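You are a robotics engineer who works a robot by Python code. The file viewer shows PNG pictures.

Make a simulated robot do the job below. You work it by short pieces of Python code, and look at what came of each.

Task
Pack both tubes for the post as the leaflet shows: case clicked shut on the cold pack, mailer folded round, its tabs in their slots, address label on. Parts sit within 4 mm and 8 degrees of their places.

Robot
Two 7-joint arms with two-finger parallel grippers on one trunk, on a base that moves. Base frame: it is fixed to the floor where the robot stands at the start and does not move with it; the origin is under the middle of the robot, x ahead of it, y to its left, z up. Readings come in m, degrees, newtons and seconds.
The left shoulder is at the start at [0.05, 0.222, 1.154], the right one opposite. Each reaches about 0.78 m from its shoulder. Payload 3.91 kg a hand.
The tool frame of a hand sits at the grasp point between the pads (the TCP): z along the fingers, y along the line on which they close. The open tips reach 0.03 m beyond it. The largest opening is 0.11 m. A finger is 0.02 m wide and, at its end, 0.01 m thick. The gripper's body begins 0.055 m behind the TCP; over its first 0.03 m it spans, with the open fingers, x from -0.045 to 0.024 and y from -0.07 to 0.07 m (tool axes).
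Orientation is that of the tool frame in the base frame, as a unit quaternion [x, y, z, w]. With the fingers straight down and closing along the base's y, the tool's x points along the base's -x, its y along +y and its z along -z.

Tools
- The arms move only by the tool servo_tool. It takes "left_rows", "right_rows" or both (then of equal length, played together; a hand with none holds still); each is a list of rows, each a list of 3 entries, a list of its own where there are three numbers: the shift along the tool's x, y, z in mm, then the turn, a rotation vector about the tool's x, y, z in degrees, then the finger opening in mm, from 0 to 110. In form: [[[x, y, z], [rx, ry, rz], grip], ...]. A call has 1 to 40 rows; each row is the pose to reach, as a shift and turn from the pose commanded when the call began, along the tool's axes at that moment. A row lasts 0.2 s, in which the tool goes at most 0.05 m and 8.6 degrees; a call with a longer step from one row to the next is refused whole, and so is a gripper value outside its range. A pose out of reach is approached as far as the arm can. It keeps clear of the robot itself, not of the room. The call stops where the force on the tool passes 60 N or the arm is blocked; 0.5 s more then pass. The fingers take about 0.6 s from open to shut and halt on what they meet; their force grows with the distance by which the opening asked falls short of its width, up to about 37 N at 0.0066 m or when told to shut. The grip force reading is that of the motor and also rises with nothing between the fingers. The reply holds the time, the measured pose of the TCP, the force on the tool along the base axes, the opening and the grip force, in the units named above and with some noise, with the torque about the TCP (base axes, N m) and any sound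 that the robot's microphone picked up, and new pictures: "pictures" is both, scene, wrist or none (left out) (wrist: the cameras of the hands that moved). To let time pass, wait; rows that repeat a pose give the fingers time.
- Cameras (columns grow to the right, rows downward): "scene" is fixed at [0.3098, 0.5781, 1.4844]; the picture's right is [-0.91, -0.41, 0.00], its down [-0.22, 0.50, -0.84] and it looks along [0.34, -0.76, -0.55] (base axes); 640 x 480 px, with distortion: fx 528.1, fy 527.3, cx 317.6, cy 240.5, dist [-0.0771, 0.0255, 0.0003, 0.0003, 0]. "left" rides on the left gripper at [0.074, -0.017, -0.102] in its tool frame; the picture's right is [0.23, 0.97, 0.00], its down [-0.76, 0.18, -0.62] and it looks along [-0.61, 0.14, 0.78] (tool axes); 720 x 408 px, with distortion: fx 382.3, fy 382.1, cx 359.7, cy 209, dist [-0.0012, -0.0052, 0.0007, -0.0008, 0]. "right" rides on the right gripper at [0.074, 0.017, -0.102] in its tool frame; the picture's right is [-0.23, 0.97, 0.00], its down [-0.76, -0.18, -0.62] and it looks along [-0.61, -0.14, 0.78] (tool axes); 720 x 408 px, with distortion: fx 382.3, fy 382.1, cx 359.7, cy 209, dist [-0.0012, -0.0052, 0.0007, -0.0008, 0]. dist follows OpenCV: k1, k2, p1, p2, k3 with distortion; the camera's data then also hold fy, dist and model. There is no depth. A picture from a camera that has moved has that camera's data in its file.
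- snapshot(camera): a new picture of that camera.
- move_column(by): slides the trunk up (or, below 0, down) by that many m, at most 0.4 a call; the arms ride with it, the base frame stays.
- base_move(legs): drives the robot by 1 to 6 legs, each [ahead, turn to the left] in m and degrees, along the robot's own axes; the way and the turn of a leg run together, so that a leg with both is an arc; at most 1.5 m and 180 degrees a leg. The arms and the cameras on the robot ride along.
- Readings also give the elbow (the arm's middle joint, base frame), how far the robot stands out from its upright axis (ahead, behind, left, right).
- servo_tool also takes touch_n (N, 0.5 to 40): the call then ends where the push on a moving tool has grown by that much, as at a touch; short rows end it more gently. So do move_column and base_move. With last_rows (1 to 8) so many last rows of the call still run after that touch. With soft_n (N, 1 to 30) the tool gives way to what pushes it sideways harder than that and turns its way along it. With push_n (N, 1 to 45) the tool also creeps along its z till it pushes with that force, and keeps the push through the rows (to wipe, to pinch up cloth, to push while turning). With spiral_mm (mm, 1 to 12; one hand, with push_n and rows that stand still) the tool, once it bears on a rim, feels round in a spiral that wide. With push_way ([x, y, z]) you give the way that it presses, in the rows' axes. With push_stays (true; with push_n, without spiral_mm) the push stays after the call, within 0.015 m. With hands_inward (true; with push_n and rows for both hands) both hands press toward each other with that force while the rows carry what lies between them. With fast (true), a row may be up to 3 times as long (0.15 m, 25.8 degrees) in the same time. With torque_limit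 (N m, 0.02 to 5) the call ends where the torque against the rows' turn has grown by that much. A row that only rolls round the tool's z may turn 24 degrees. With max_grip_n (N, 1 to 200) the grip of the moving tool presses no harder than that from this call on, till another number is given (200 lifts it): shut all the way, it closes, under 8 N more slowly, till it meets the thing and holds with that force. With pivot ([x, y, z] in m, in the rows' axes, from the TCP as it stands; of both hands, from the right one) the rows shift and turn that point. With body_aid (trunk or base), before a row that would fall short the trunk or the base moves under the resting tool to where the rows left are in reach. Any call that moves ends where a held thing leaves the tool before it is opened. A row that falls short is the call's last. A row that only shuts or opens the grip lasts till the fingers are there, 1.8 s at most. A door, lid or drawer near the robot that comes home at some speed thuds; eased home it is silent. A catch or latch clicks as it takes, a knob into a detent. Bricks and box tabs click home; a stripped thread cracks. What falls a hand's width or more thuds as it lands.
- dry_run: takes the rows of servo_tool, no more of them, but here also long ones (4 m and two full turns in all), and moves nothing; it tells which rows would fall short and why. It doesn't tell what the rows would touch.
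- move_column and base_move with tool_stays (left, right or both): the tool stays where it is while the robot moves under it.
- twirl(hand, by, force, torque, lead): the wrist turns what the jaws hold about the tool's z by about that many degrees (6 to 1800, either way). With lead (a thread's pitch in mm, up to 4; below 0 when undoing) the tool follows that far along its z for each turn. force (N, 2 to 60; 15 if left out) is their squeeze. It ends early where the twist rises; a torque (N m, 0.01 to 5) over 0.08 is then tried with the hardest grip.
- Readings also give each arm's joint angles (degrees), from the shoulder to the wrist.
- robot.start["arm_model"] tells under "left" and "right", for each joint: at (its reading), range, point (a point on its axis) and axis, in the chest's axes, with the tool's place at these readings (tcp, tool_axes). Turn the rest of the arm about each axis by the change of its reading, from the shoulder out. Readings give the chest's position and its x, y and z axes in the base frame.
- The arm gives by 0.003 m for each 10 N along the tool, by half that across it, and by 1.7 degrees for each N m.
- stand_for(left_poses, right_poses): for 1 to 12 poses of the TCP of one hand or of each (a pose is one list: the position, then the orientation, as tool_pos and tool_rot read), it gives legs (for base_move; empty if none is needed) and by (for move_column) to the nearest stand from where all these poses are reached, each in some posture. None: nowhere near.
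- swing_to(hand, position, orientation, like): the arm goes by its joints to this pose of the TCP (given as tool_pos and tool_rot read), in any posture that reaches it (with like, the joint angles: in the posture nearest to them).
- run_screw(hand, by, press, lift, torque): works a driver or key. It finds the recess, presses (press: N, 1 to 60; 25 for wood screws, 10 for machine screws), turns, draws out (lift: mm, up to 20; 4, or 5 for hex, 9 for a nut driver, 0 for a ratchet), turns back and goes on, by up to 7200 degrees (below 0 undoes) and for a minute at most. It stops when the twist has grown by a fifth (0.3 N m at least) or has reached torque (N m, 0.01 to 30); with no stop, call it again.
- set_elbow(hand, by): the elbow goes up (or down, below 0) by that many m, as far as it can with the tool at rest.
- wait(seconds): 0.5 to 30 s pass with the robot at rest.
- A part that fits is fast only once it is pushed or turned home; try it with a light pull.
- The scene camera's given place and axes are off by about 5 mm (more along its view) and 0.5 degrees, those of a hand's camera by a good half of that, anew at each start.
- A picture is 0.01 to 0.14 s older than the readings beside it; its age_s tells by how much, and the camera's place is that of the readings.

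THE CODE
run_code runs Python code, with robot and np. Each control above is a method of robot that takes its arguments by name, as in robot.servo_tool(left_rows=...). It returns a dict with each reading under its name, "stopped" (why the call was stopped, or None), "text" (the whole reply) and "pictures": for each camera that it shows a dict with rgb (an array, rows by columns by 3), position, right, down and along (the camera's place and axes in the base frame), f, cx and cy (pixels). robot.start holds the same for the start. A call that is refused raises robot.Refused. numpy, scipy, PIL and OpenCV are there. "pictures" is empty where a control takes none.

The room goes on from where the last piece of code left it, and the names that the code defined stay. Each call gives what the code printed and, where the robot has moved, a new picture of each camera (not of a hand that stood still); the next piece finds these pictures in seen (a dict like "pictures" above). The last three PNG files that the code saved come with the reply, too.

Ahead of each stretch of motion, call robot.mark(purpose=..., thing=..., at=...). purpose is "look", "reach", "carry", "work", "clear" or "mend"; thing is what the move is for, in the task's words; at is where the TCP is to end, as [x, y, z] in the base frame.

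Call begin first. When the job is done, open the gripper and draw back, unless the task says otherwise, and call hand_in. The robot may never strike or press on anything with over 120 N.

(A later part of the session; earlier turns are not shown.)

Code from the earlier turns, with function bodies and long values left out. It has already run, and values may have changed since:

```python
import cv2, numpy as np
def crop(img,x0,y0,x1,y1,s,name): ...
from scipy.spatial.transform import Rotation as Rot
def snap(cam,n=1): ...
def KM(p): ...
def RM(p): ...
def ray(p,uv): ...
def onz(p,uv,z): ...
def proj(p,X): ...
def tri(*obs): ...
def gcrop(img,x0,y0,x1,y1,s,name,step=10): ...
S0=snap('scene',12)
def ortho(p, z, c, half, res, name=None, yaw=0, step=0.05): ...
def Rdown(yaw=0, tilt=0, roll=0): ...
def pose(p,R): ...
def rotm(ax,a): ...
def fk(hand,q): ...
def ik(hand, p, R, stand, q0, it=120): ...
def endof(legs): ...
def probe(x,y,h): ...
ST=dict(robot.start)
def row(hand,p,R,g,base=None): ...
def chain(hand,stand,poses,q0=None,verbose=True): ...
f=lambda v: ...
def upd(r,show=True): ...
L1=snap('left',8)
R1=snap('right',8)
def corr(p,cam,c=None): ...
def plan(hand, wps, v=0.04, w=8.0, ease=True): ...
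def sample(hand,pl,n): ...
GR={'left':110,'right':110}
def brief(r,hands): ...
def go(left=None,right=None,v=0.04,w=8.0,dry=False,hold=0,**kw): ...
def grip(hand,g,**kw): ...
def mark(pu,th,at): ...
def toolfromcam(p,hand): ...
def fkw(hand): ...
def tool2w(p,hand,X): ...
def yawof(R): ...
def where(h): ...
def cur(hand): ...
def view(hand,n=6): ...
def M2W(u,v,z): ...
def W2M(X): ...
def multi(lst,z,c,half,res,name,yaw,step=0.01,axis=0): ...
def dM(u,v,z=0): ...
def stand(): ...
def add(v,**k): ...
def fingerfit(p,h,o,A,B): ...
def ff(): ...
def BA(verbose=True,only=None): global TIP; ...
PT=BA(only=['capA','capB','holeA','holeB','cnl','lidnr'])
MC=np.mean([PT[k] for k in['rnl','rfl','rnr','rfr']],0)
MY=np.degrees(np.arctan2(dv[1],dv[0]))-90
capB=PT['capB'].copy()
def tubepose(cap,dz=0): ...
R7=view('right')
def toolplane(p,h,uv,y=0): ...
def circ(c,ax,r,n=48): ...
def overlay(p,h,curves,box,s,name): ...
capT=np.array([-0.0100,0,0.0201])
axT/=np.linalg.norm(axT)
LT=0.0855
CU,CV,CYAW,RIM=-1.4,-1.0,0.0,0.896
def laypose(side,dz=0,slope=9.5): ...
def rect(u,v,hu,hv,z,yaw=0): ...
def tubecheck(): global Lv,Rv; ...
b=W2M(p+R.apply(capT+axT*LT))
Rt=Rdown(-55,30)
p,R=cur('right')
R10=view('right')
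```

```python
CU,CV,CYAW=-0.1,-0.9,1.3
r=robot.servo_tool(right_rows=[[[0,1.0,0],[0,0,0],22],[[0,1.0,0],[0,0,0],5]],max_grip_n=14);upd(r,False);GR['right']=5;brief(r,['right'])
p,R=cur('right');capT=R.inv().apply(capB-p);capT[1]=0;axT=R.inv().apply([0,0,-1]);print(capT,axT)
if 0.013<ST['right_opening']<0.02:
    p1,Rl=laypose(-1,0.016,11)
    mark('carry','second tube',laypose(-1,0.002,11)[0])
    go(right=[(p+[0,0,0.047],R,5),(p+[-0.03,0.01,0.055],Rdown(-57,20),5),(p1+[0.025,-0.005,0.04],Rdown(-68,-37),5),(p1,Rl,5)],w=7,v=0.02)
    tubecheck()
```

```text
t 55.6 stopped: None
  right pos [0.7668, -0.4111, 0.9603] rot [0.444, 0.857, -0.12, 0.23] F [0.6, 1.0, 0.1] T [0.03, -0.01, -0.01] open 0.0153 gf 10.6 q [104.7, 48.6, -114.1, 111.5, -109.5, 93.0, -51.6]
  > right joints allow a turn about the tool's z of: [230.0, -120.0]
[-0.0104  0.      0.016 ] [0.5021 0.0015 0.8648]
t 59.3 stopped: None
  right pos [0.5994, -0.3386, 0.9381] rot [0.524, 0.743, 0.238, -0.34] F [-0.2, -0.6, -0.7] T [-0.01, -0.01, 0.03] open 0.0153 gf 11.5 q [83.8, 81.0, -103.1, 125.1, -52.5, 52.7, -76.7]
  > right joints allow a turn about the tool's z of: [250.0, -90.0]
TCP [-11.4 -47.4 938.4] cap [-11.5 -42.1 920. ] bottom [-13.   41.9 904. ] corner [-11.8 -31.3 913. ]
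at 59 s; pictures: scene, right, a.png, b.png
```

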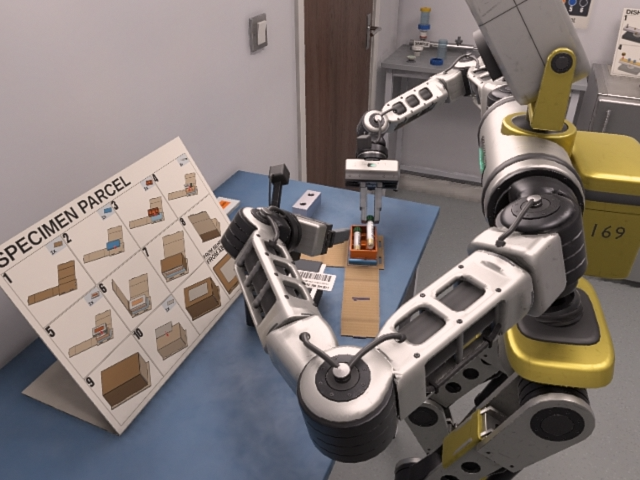

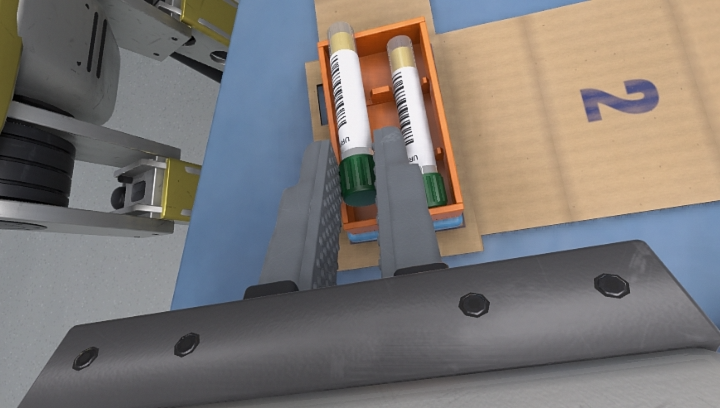

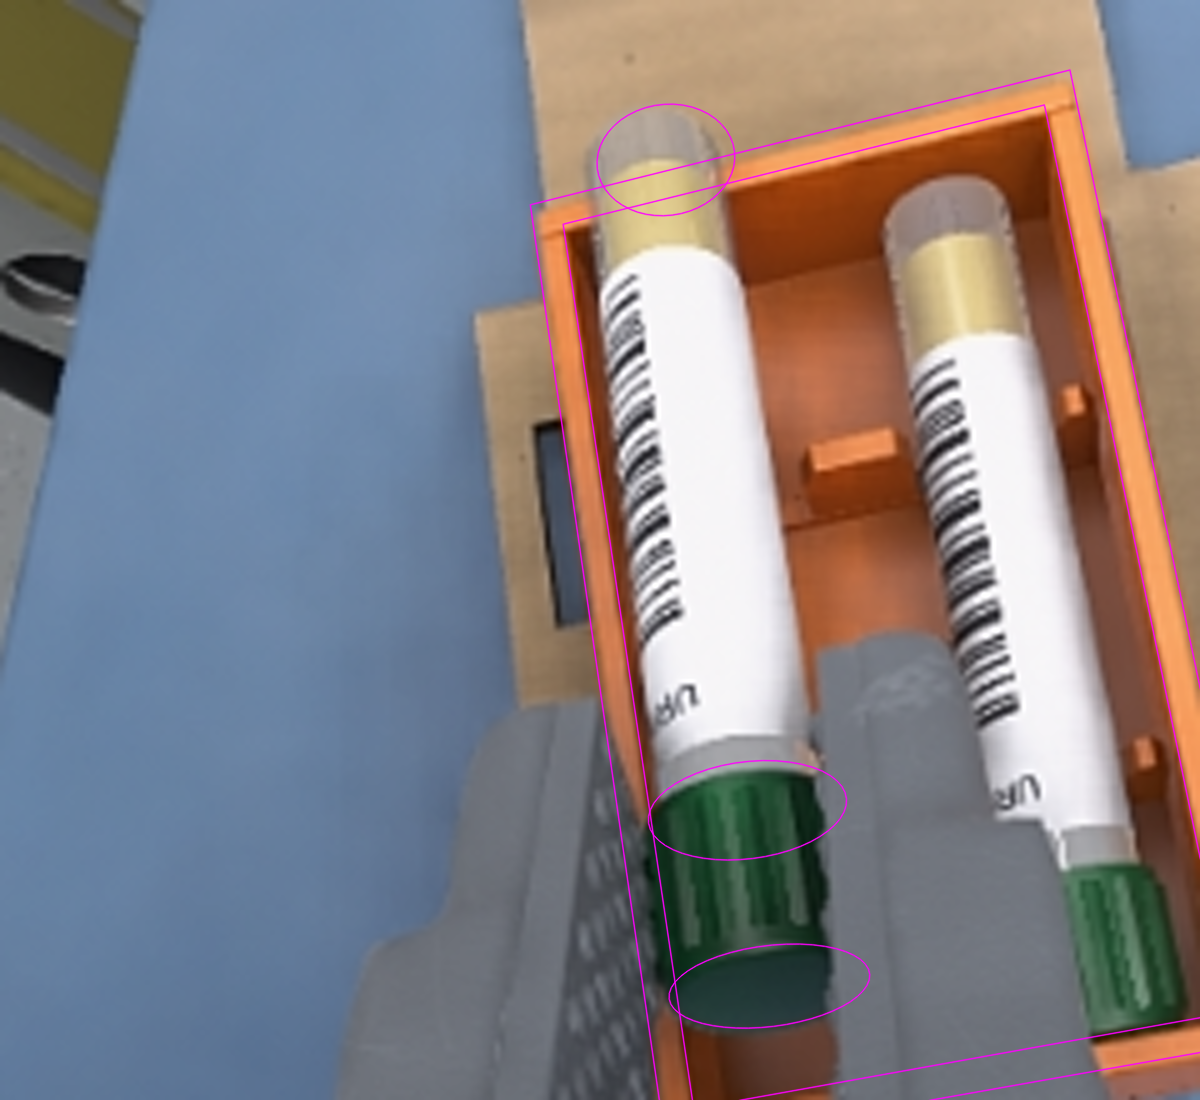

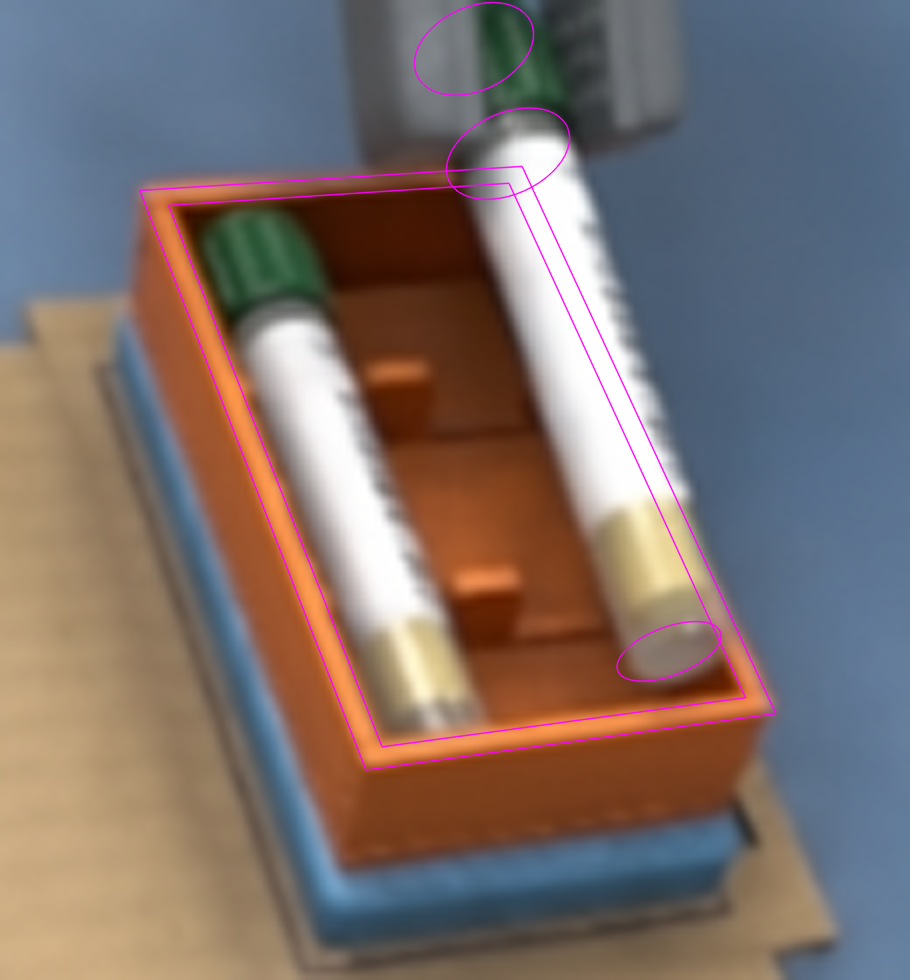

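```python
axT=axT+[0,-0.009,0];axT/=np.linalg.norm(axT)
p,R=cur('right')
go(right=[(p+dM(0.2,-1.4,-3),R,5),(p+dM(0.2,-1.3,-12.5),R,5)],v=0.004,touch_n=2)
tubecheck()
```

```text
t 60.8 stopped: None
  right pos [0.5998, -0.3398, 0.9268] rot [0.524, 0.744, 0.238, -0.341] F [-0.3, -0.4, -0.3] T [0.02, -0.01, 0.0] open 0.0153 gf 11.0 q [82.0, 80.3, -103.7, 123.8, -52.7, 51.6, -78.7]
  > right joints allow a turn about the tool's z of: [260.0, -90.0]
TCP [-11.2 -48.9 926.7] cap [-11.4 -43.6 908.4] bottom [-13.8  40.4 892.4] corner [-11.6 -32.8 901.4]
at 61 s; pictures: scene, right, a.png, b.png
```

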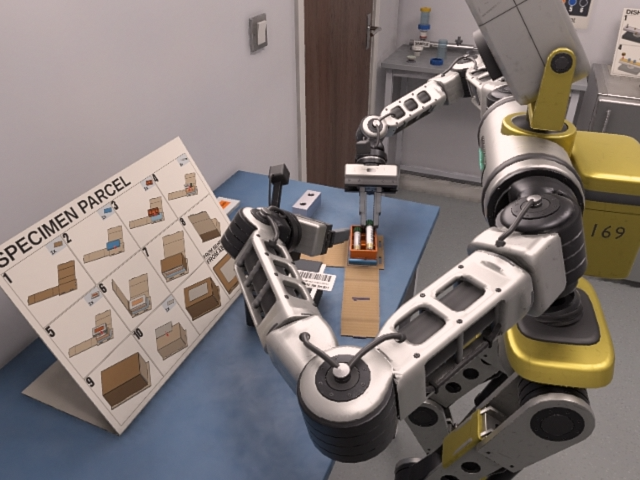

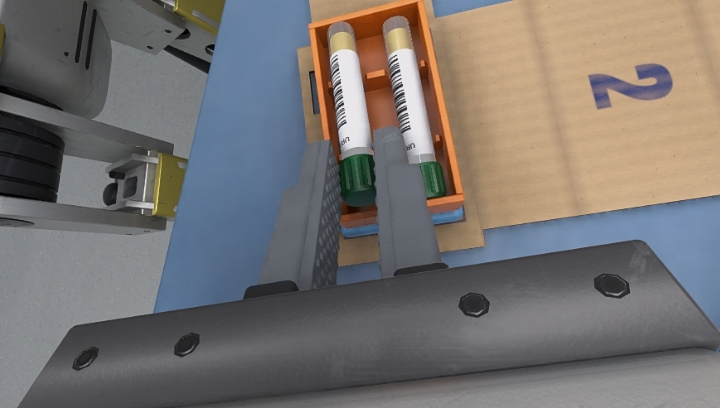

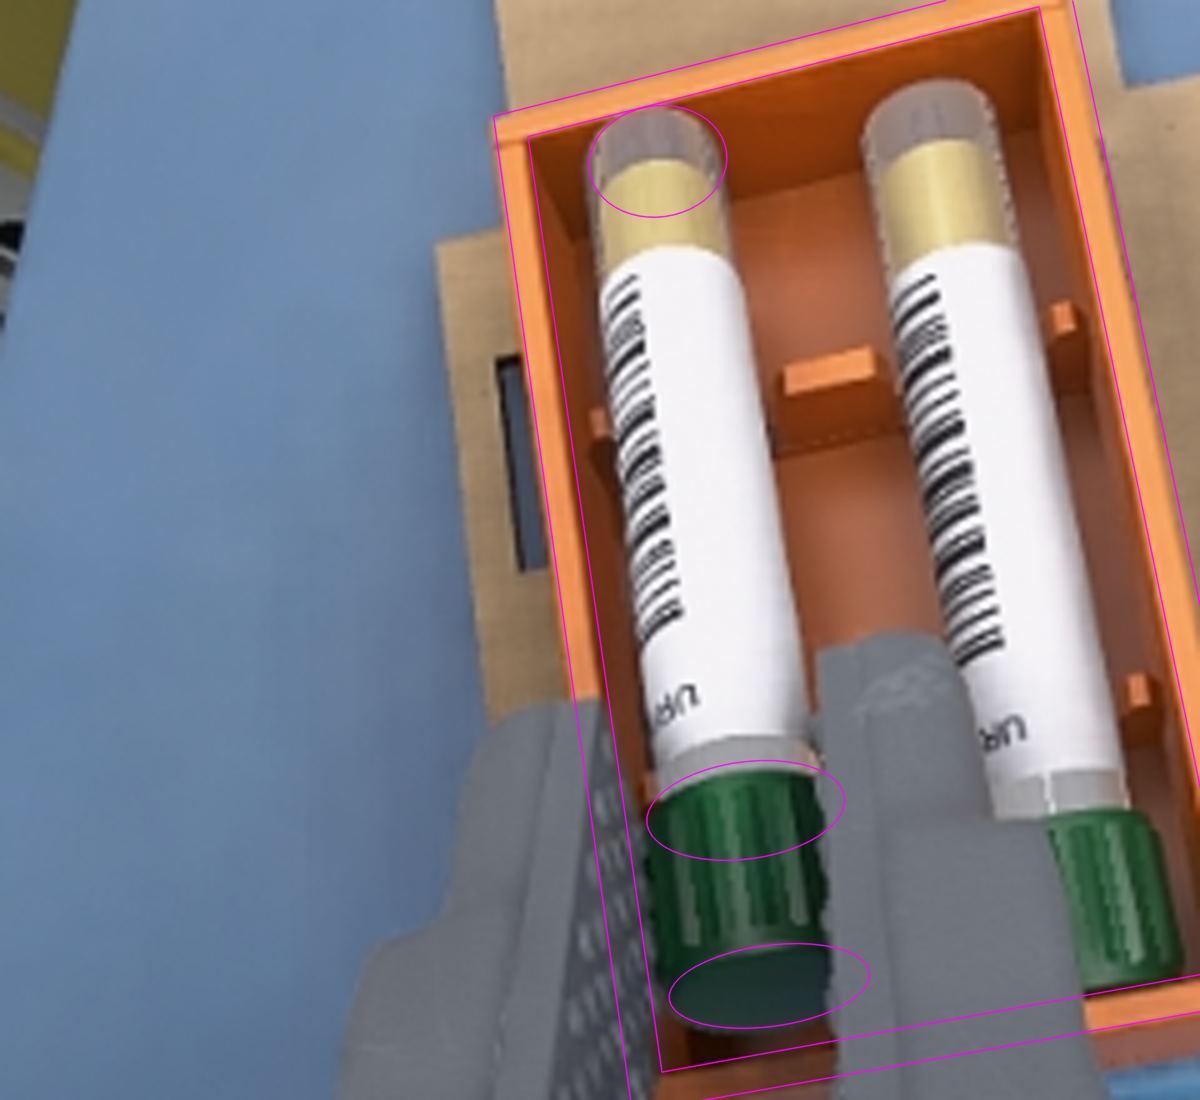

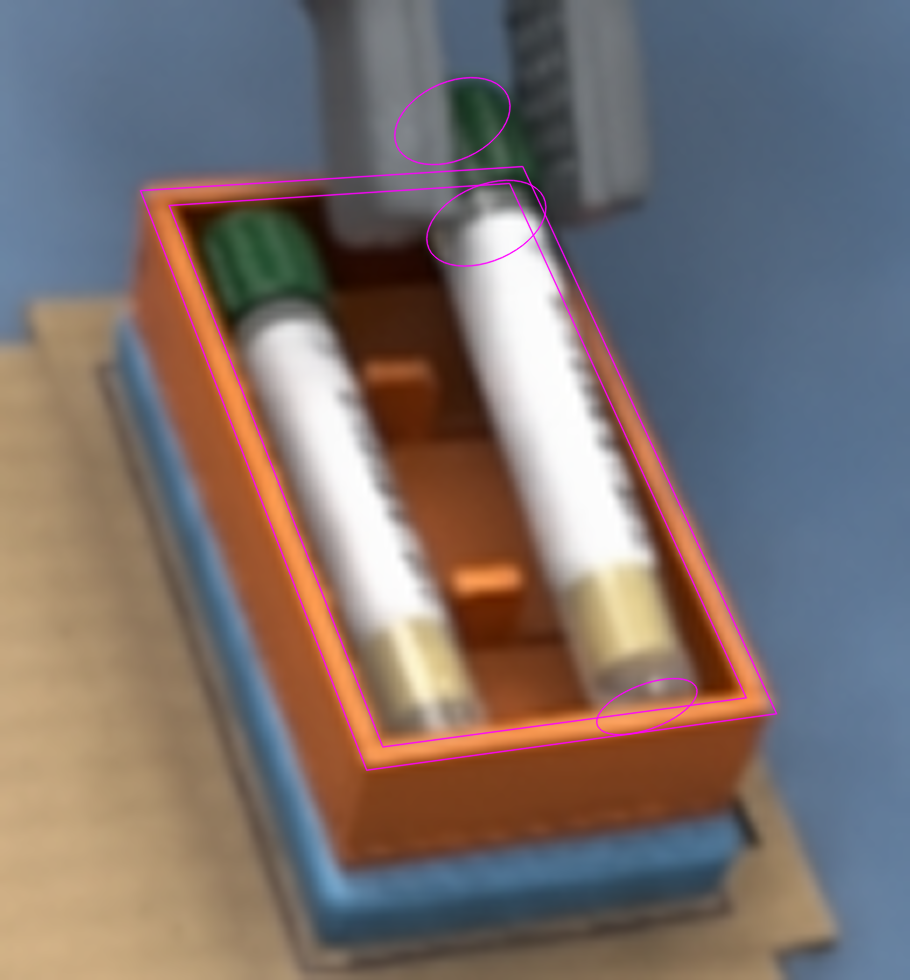

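```python
p,R=cur('right')
go(right=[(p+dM(-0.2,1.3,-1.7),R,5)],v=0.002)
p,R=cur('right');b=W2M(p+R.apply(capT+axT*LT));print(b)
if abs(b[0]+13.9)<1.5 and 40.6<b[1]<43.0:
    mark('clear','second tube',p)
    grip('right',19.5)
tubecheck()
multi([(Rv,'right'),(Lv,'left')],RIM,MC,(0.04,0.06),0.00013,'a.png',MY,0.01)
```

```text
t 61.7 stopped: None
  right pos [0.5991, -0.3391, 0.9255] rot [0.524, 0.744, 0.238, -0.339] F [0.3, -0.3, 0.0] T [-0.01, 0.04, 0.0] open 0.0153 gf 11.2 q [85.8, 79.8, -108.2, 124.0, -52.3, 50.5, -79.0]
  > right joints allow a turn about the tool's z of: [260.0, -90.0]
[-13.6  41.9 891.3]
t 62.5 stopped: None
  right pos [0.599, -0.3393, 0.9255] rot [0.524, 0.744, 0.238, -0.34] F [0.5, -0.1, 0.6] T [0.0, 0.01, 0.0] open 0.0195 gf 0.2 q [85.7, 79.8, -108.1, 124.0, -52.4, 50.5, -79.0]
  > left_mean force: [0.13, 0.03, 0.26]
  > right_mean force: [-0.07, 0.12, -0.26]
  > right joints allow a turn about the tool's z of: [260.0, -90.0]
TCP [-11.4 -47.4 925.8] cap [-11.6 -42.1 907.4] bottom [-13.8  41.8 891.3] corner [-11.8 -31.3 900.4]
at 63 s; pictures: scene, right, b.png, a.png
```

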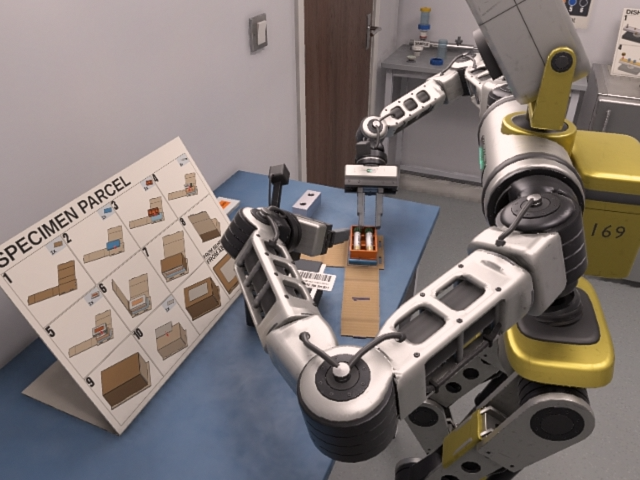

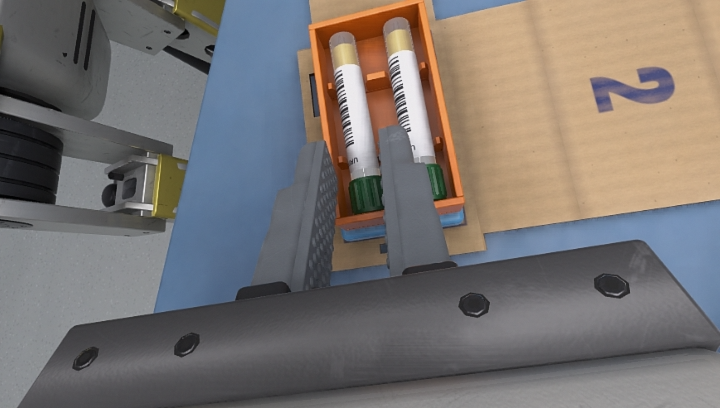

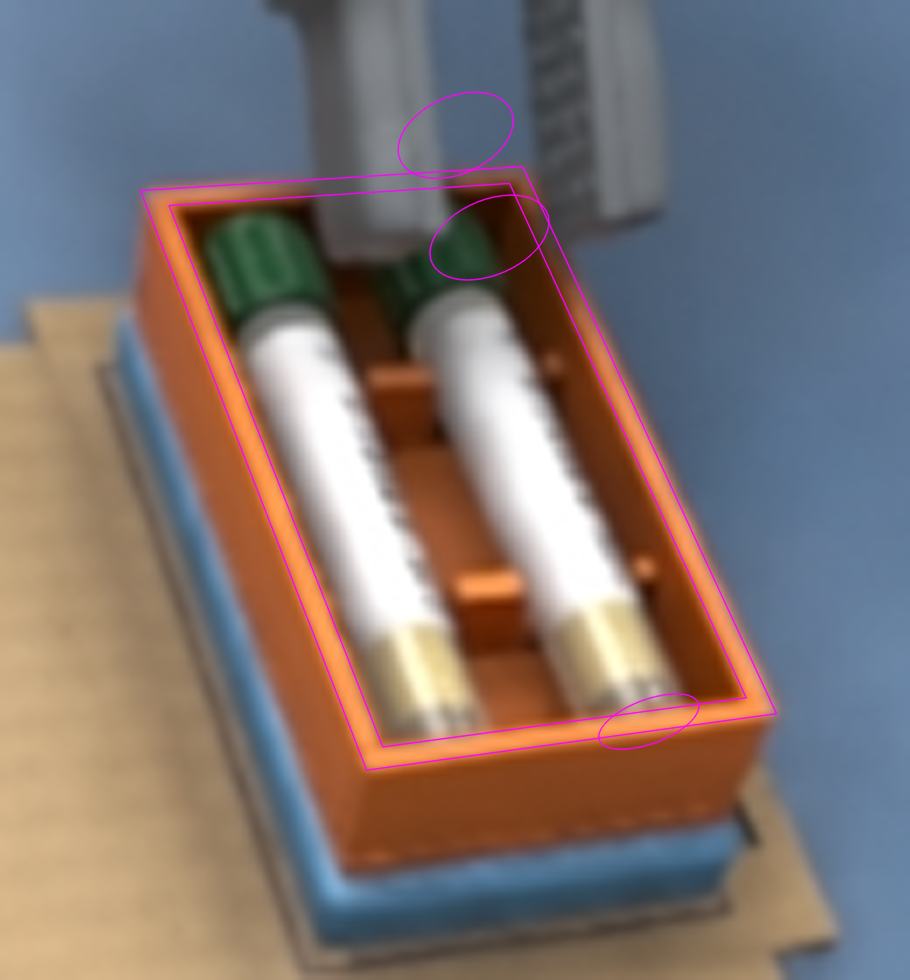

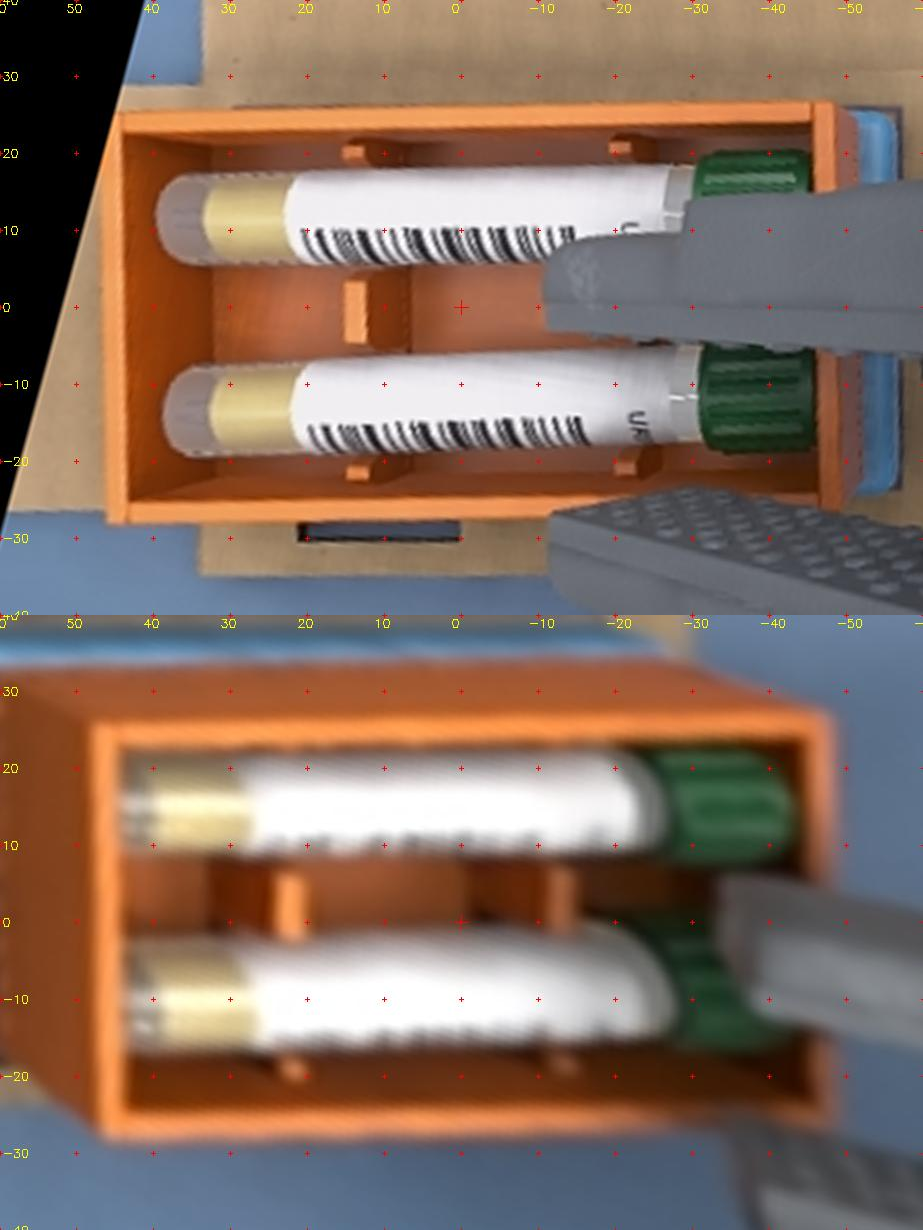

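```python
gcrop(R7['rgb'],560,0,720,80,8,'a.png',10)
gcrop(L1['rgb'],20,125,120,205,8,'b.png',10)
multi([(R1,'right'),(R7,'right'),(L1,'left'),(S0,'scene')],0.8703,(0.962,-0.316),(0.04,0.075),0.0002,'c.png',3,0.01)
```

```text
at 63 s; pictures: a.png, b.png, c.png
```

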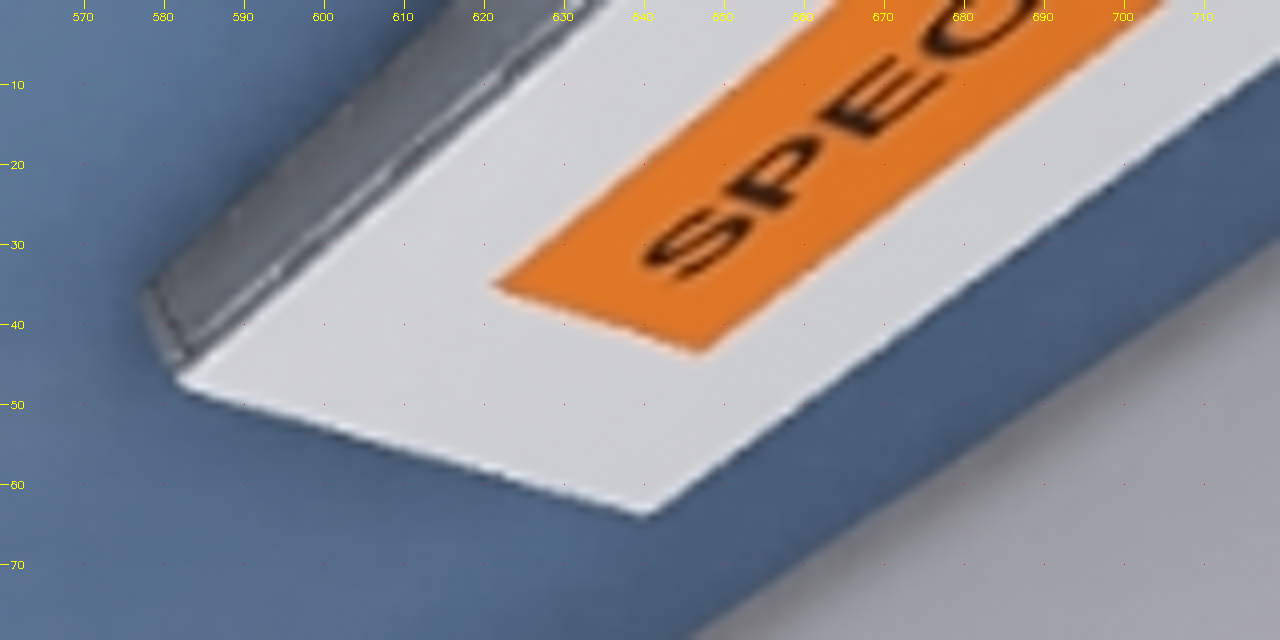

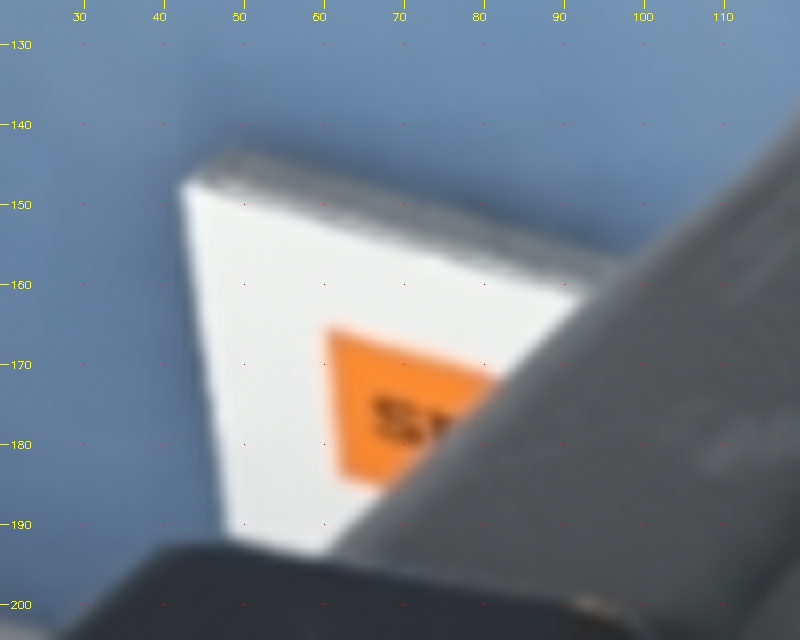

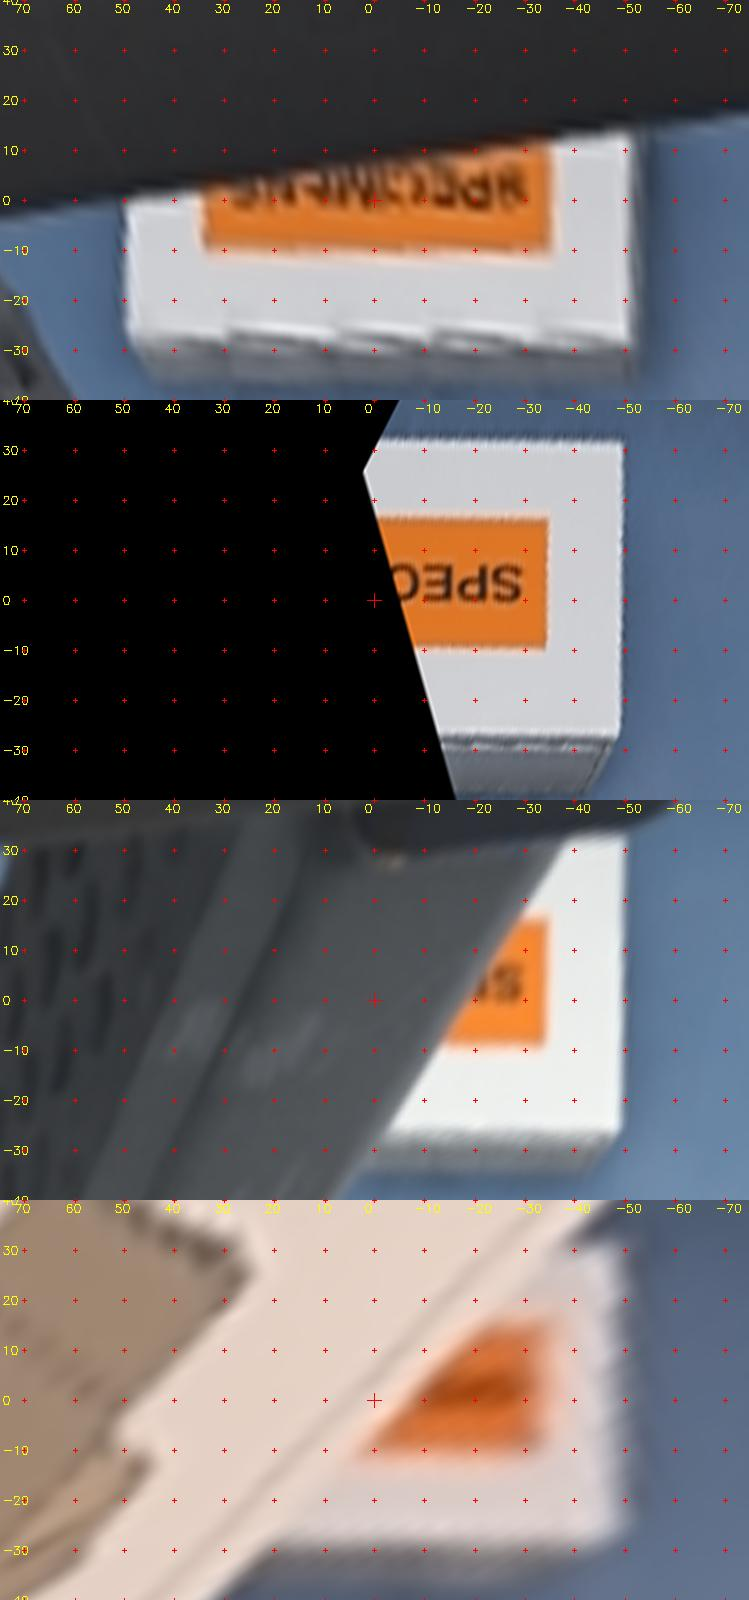

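```python
CU,CV,CYAW=-0.5,-0.6,1.1
LID=np.array([0.965,-0.316,0.8703]);LY=2.3
st=stand();leg=[0.032,12.5];e=endof([leg]);Rb=Rot.from_euler('z',st[2],degrees=True);d=Rb.apply([e[0],e[1],0])
st2=(st[0]+d[0],st[1]+d[1],st[2]+leg[1],st[3]);print(st2)
Rz=Rot.from_euler('z',-leg[1],degrees=True)
pre=Rz.apply(np.array([LID[0]-0.004,LID[1],0.95])-[st2[0],st2[1],0])+[st[0],st[1],0];Rpre=Rz*Rdown(LY-90);print(pre)
q=chain('right',st,[('pre',pre,Rpre)]);chain('right',st2,[('lid',[LID[0],LID[1],0.892],Rdown(LY-90))],q)
mark('reach','lid',[LID[0],LID[1],0.892])
p,R=cur('right')
r=go(right=[(p+[0,0,0.022],R,22),(p+[0.06,-0.02,0.055],Rdown(-74,-34),40),([0.82,-0.44,0.975],Rdown(-95,-4),76),(pre,Rpre,80)])
if r and r['stopped'] is None:
    r=upd(robot.base_move(legs=[leg]),False);brief(r,['right']);print(stand());where('right')
    R11=view('right');multi([(R11,'right')],0.8703,LID,(0.045,0.075),0.00012,'a.png',LY,0.01)
```

```text
(np.float64(0.3009492360571224), np.float64(-0.2019893045840738), 23.2, 1.155)
[ 0.8901 -0.4655  0.95  ]
   right pre [ 92.  44. -97.  58. -86.  86. -55.] err 0.000 max 0.000 [ 0.62 -0.57  1.16]
   right lid [ 84.  42. -94.  54. -89.  81. -57.] err 0.000 max 0.000 [ 0.72 -0.46  1.13]
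t 65.2 stopped: None
  right pos [0.8906, -0.4642, 0.9494] rot [0.767, 0.642, 0.001, -0.002] F [0.2, 0.3, 0.6] T [-0.04, 0.01, 0.0] open 0.0804 gf 0.1 q [96.2, 43.2, -106.4, 57.9, -79.4, 82.2, -55.7]
  > right joints allow a turn about the tool's z of: [230.0, -110.0]
t 66.6 stopped: None
  right pos [0.961, -0.3165, 0.9501] rot [0.693, 0.721, 0.001, -0.001] F [-0.4, 0.4, 0.2] T [0.01, -0.01, -0.02] open 0.0804 gf 0.1 q [96.2, 43.3, -106.4, 58.1, -79.5, 82.1, -55.7]
(0.2998, -0.2019, 23.2, 1.1555)
  cam-derived right [ 0.9608 -0.3169  0.9503] yaw -87.8 z-axis [-0.0001  0.0029 -1.    ]
at 67 s; pictures: scene, right, left, a.png
```

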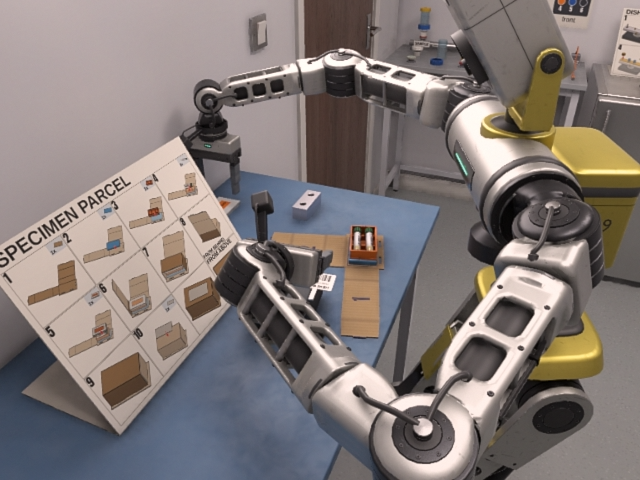

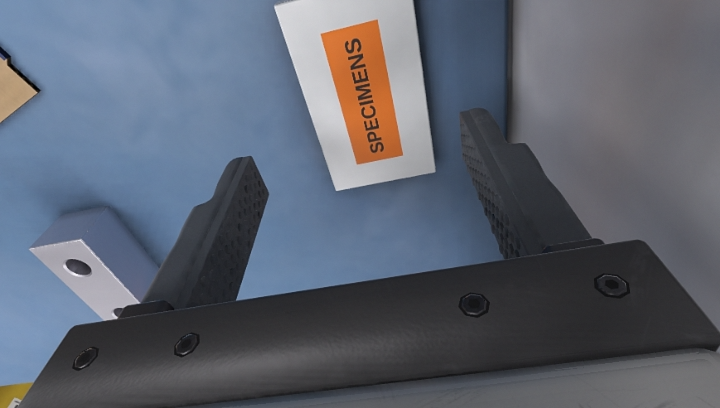

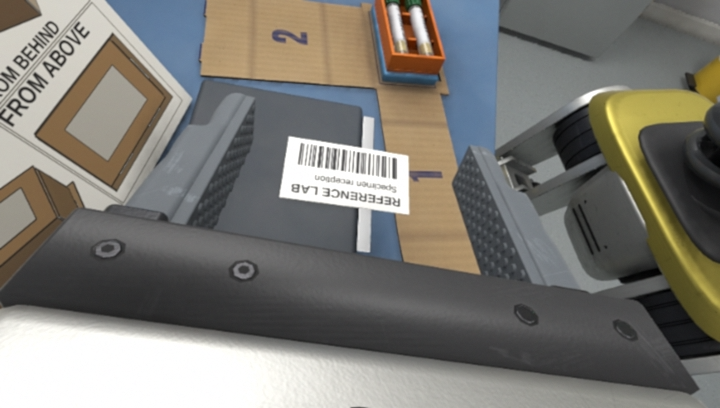

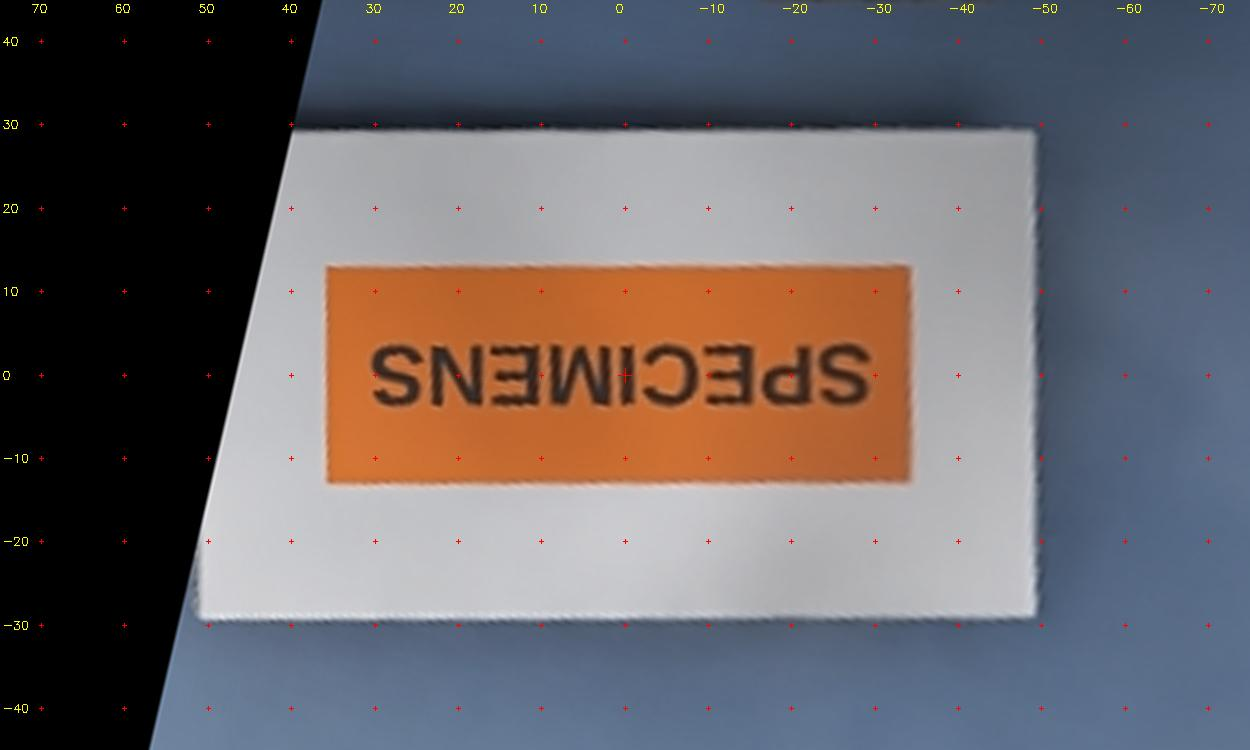

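```python
L8=view('left',8)
LID[1]+=0.0009
go(right=[([LID[0],LID[1],0.915],Rdown(LY-90),76)])
go(right=[([LID[0],LID[1],0.8925],Rdown(LY-90),72)],v=0.005,touch_n=3);where('right')
if ST['stopped'] is None:
    grip('right',35,max_grip_n=25);where('right')
    lidgrip=cur('right');R12=view('right');multi([(R12,'right')],0.8703,lidgrip[0],(0.045,0.075),0.00012,'a.png',yawof(lidgrip[1])+90,0.01)
```

```text
t 67.5 stopped: None
  right pos [0.9649, -0.3141, 0.9131] rot [0.692, 0.722, 0.001, -0.001] F [-0.8, -0.4, -0.3] T [0.0, 0.0, -0.01] open 0.0773 gf 0.1 q [91.8, 41.5, -106.4, 54.8, -79.8, 78.3, -57.0]
  > right joints allow a turn about the tool's z of: [230.0, -110.0]
t 69.1 stopped: None
  right pos [0.964, -0.3155, 0.8938] rot [0.693, 0.721, 0.0, 0.002] F [0.1, 0.5, -0.4] T [0.04, 0.0, 0.0] open 0.0715 gf 0.1 q [89.8, 41.1, -106.6, 54.4, -80.5, 76.3, -56.9]
  > right joints allow a turn about the tool's z of: [230.0, -110.0]
  cam-derived right [ 0.9649 -0.3158  0.8945] yaw -87.7 z-axis [ 0.0027 -0.0038 -1.    ]
t 69.8 stopped: None
  right pos [0.964, -0.3155, 0.8936] rot [0.693, 0.721, 0.0, 0.002] F [-0.3, 0.0, 0.0] T [0.02, -0.01, 0.02] open 0.0586 gf 17.6 q [89.8, 41.1, -106.6, 54.4, -80.5, 76.3, -56.9]
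  > left_mean force: [-0.15, -0.02, -0.08]
  > right_mean force: [0.11, 0.19, 0.12]
  > right joints allow a turn about the tool's z of: [230.0, -110.0]
  cam-derived right [ 0.9648 -0.3158  0.8943] yaw -87.7 z-axis [ 0.0026 -0.0038 -1.    ]
at 70 s; pictures: scene, right, a.png
```

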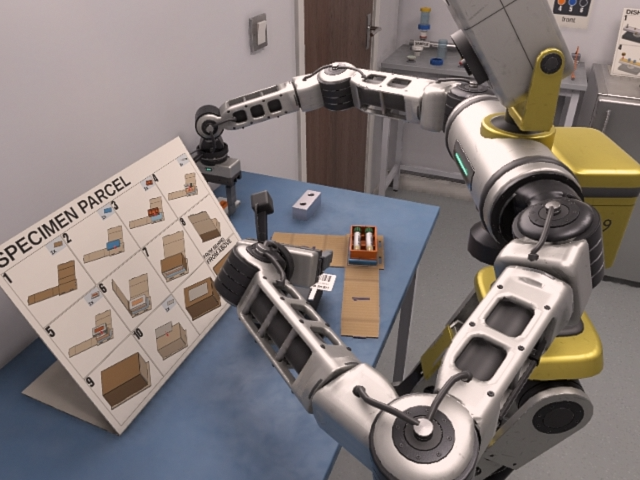

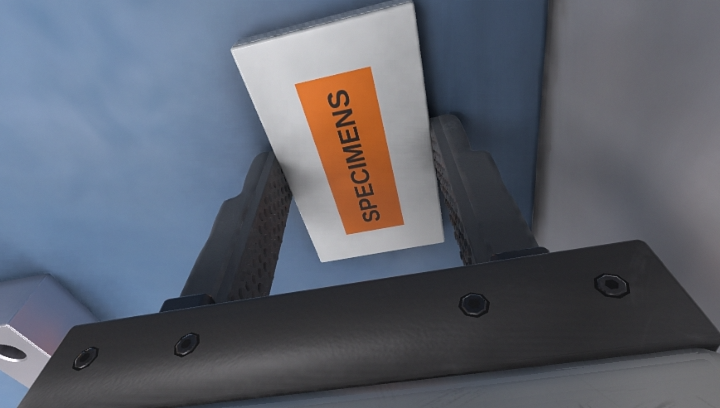

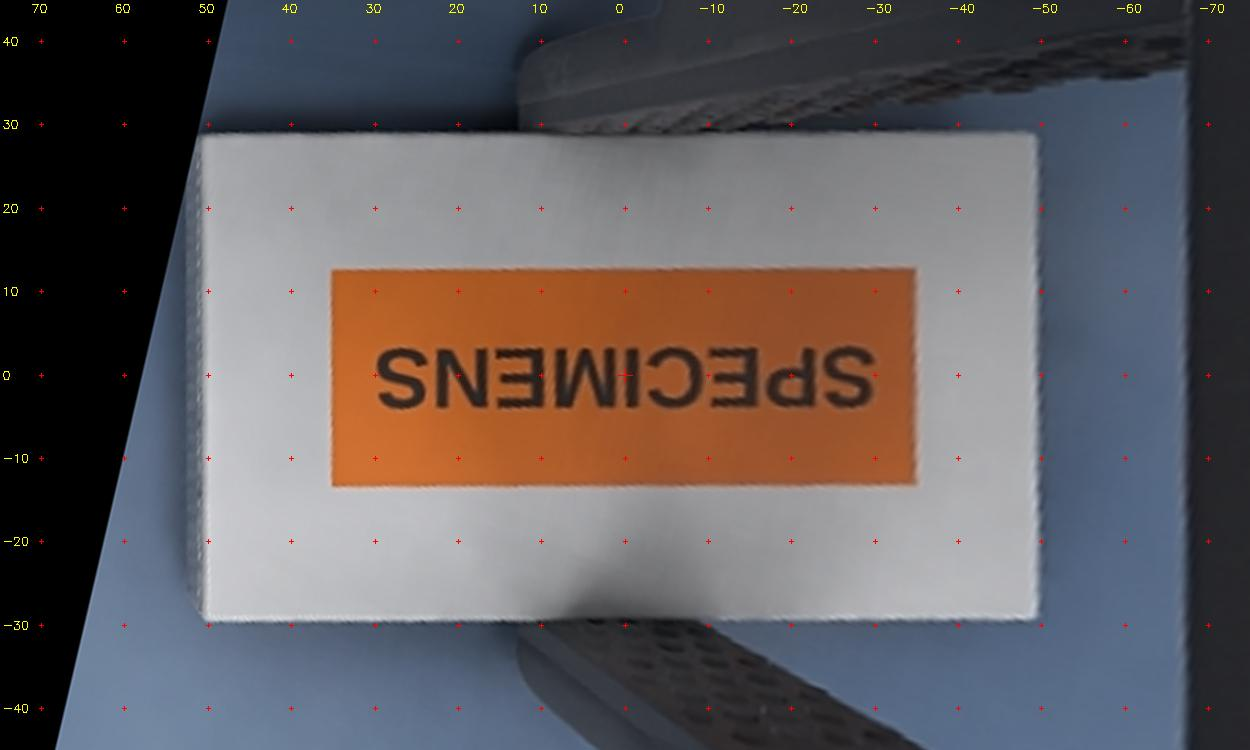

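```python
Z0=0.8614
def f1pt(t1,t2,t3,s=20):
    a=np.radians([t1,t2,t3]);L=np.array([42.5,115,s]);return 57.5+L@np.cos(a),Z0+L@np.sin(a)/1000
def RL(t): return Rdown(MY+90,-t)
def RRp(t): return Rdown(MY-90,t)
def tcp1(t1,t2,t3,R,s=20,g=(0,0,0.024),u=0):
    v,z=f1pt(t1,t2,t3,s);return M2W(u,v,z)-R.apply(g)
def P1(nm,t1,t2,t3,R): return (nm,tcp1(t1,t2,t3,R),R)
for st in [(0.271,-0.212,10.7,1.155),(0.245,-0.2255,23,1.155),(0.21,-0.232,14,1.155)]:
    print(st)
    chain('left',st,[P1('g1',0,0,0,RL(55)),P1('mid',45,45,45,RL(10)),P1('e1',85,85,85,RL(-30)),P1('e1b',90,100,100,RL(-45)),P1('g2m',90,90,90,RL(20)),P1('g2',80,80,80,RL(90)),P1('m2',90,135,140,RL(30)),P1('e2',90,170,200,RL(-30)),P1('e2b',90,170,215,RL(-45))])
    chain('right',st,[('x',M2W(100,-50,0.97),Rdown(-170)),('lid',M2W(0,0,0.92),RL(0)),('hold',M2W(0,-30,0.92),RL(-35)),P1('g3',90,165,180,RL(20)),P1('g3b',90,165,180,RL(35)),P1('e3',90,180,270,RL(-45)),('f2',M2W(210,0,0.89),RL(0))])
```

```text
(0.271, -0.212, 10.7, 1.155)
   left g1 [ 47.  75. -87. 134. -87.  22. -48.] err 0.000 max 0.000 [0.3  0.31 1.09]
   left mid [ 95.  33. -84. 133. -85.  84.  19.] err 0.000 max 0.006 [0.51 0.21 1.18]
   left e1 [ 123.  -19. -106.   79.  -49.  102.    6.] err 0.000 max 0.000 [ 0.53 -0.06  1.3 ]
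   left e1b [ 116.  -22. -111.   54.  -52.  114.   -0.] err 0.119 max 0.119 [ 0.54 -0.07  1.27]
   left g2m [114.  14. -94. 117. -75.  63.  20.] err 0.000 max 0.032 [0.53 0.12 1.27]
   left g2 [  50.   52.  -79.  137. -121.    3.   -1.] err 0.000 max 0.000 [0.39 0.26 1.03]
   left m2 [  85.    1.  -80.  106. -104.   73.   23.] err 0.000 max 0.000 [0.57 0.06 1.13]
   left e2 [ 83. -22. -96.  36. -91. 114.   1.] err 0.231 max 0.231 [ 0.56 -0.06  1.12]
   left e2b [  80.  -22. -111.   24.  -86.  114.   -4.] err 0.310 max 0.310 [ 0.56 -0.06  1.1 ]
   right x [ 98.  46. -99. 111. -86.  85.  65.] err 0.000 max 0.000 [ 0.61 -0.58  1.18]
   right lid [ 86.  46. -97. 133. -98.  85. 169.] err 0.000 max 0.000 [ 0.61 -0.58  1.14]
   right hold [ 67.  73. -83. 129. -77.  58. 129.] err 0.000 max 0.000 [ 0.51 -0.68  1.12]
   right g3 [ 102.   45. -108.  133.  -93.   97.  169.] err 0.000 max 0.000 [ 0.61 -0.57  1.2 ]
   right g3b [ 117.   24. -127.  130.  -86.   91.  171.] err 0.033 max 0.033 [ 0.63 -0.48  1.27]
   right e3 [ 69.  80. -92. 119. -58.  54. 101.] err 0.000 max 0.000 [ 0.48 -0.69  1.13]
   right f2 [ 85.  24. -96.  77. -93.  81. 136.] err 0.000 max 0.000 [ 0.65 -0.47  1.13]
(0.245, -0.2255, 23, 1.155)
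   left g1 [ 55.  57. -86. 120. -77.  35. -55.] err 0.000 max 0.000 [0.25 0.28 1.05]
   left mid [ 98.  21. -89. 119. -82.  80.   3.] err 0.000 max 0.000 [0.43 0.19 1.19]
   left e1 [114. -22. -98.  65. -64. 112.  -4.] err 0.062 max 0.062 [ 0.48 -0.02  1.26]
   left e1b [ 115.  -22. -109.   46.  -61.  114.  -11.] err 0.207 max 0.207 [ 0.48 -0.02  1.26]
   left g2m [110.   3. -91. 103. -72.  66.   5.] err 0.000 max 0.128 [0.46 0.11 1.25]
   left g2 [ 48.  35. -71. 122. -65.  20. -55.] err 0.000 max 0.000 [0.32 0.22 0.99]
   left m2 [ 97.  -9. -90.  93. -88.  59.   8.] err 0.000 max 0.000 [0.5  0.05 1.19]
   left e2 [ 82. -22. -97.  34. -96. 114.  -5.] err 0.321 max 0.321 [ 0.5  -0.02  1.12]
   left e2b [  78.  -22. -110.   25.  -94.  114.   -7.] err 0.387 max 0.387 [ 0.5  -0.02  1.09]
   right x [ 97.  62. -98. 116. -88.  87.  67.] err 0.000 max 0.000 [ 0.62 -0.58  1.17]
   right lid [  83.   61.  -93.  137. -100.   86.  171.] err 0.000 max 0.000 [ 0.62 -0.58  1.13]
   right hold [ 63.  89. -82. 132. -75.  52. 127.] err 0.000 max 0.000 [ 0.52 -0.67  1.15]
   right g3 [  96.   61. -101.  138.  -96.  103.  171.] err 0.000 max 0.000 [ 0.63 -0.58  1.17]
   right g3b [ 109.   43. -121.  134.  -91.  102.  171.] err 0.047 max 0.047 [ 0.65 -0.5   1.22]
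   right e3 [ 69.  95. -96. 122. -54.  49.  96.] err 0.000 max 0.003 [ 0.49 -0.69  1.15]
   right f2 [ 82.  40. -92.  84. -95.  82. 139.] err 0.000 max 0.000 [ 0.67 -0.48  1.12]
(0.21, -0.232, 14, 1.155)
   left g1 [ 52.  65. -83. 120. -72.  31. -58.] err 0.000 max 0.000 [0.25 0.28 1.07]
   left mid [ 97.  31. -88. 119. -83.  82.   3.] err 0.000 max 0.000 [0.43 0.19 1.19]
   left e1 [ 118.  -22. -108.   64.  -57.  107.   -7.] err 0.005 max 0.005 [ 0.47 -0.07  1.27]
   left e1b [ 111.  -22. -117.   39.  -61.  114.  -16.] err 0.166 max 0.166 [ 0.48 -0.07  1.24]
   left g2m [110.  13. -94. 103. -73.  66.   5.] err 0.000 max 0.070 [0.46 0.11 1.25]
   left g2 [ 45.  43. -65. 122. -61.  18. -58.] err 0.000 max 0.000 [0.32 0.22 1.  ]
   left m2 [ 97.   1. -91.  93. -87.  59.   8.] err 0.000 max 0.000 [0.5  0.05 1.19]
   left e2 [ 83. -22. -97.  22. -97. 114. -13.] err 0.290 max 0.290 [ 0.49 -0.07  1.12]
   left e2b [  78.  -22. -109.   15.  -99.  114.  -16.] err 0.349 max 0.349 [ 0.49 -0.07  1.09]
   right x [ 97.  43. -99.  98. -85.  85.  58.] err 0.000 max 0.000 [ 0.58 -0.56  1.18]
   right lid [ 89.  46. -99. 122. -95.  83. 161.] err 0.000 max 0.000 [ 0.58 -0.58  1.15]
   right hold [ 72.  69. -85. 118. -73.  60. 125.] err 0.000 max 0.000 [ 0.49 -0.67  1.12]
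   right g3 [ 102.   45. -108.  122.  -94.   96.  161.] err 0.000 max 0.000 [ 0.57 -0.57  1.2 ]
   right g3b [ 110.   30. -122.  119.  -91.   98.  169.] err 0.000 max 0.000 [ 0.59 -0.5   1.24]
   right e3 [ 69.  75. -89. 109. -55.  57. 100.] err 0.000 max 0.000 [ 0.47 -0.69  1.12]
   right f2 [ 85.  19. -97.  58. -90.  81. 125.] err 0.000 max 0.000 [ 0.61 -0.44  1.13]
at 70 s; pictures: none, as the robot has not moved
```

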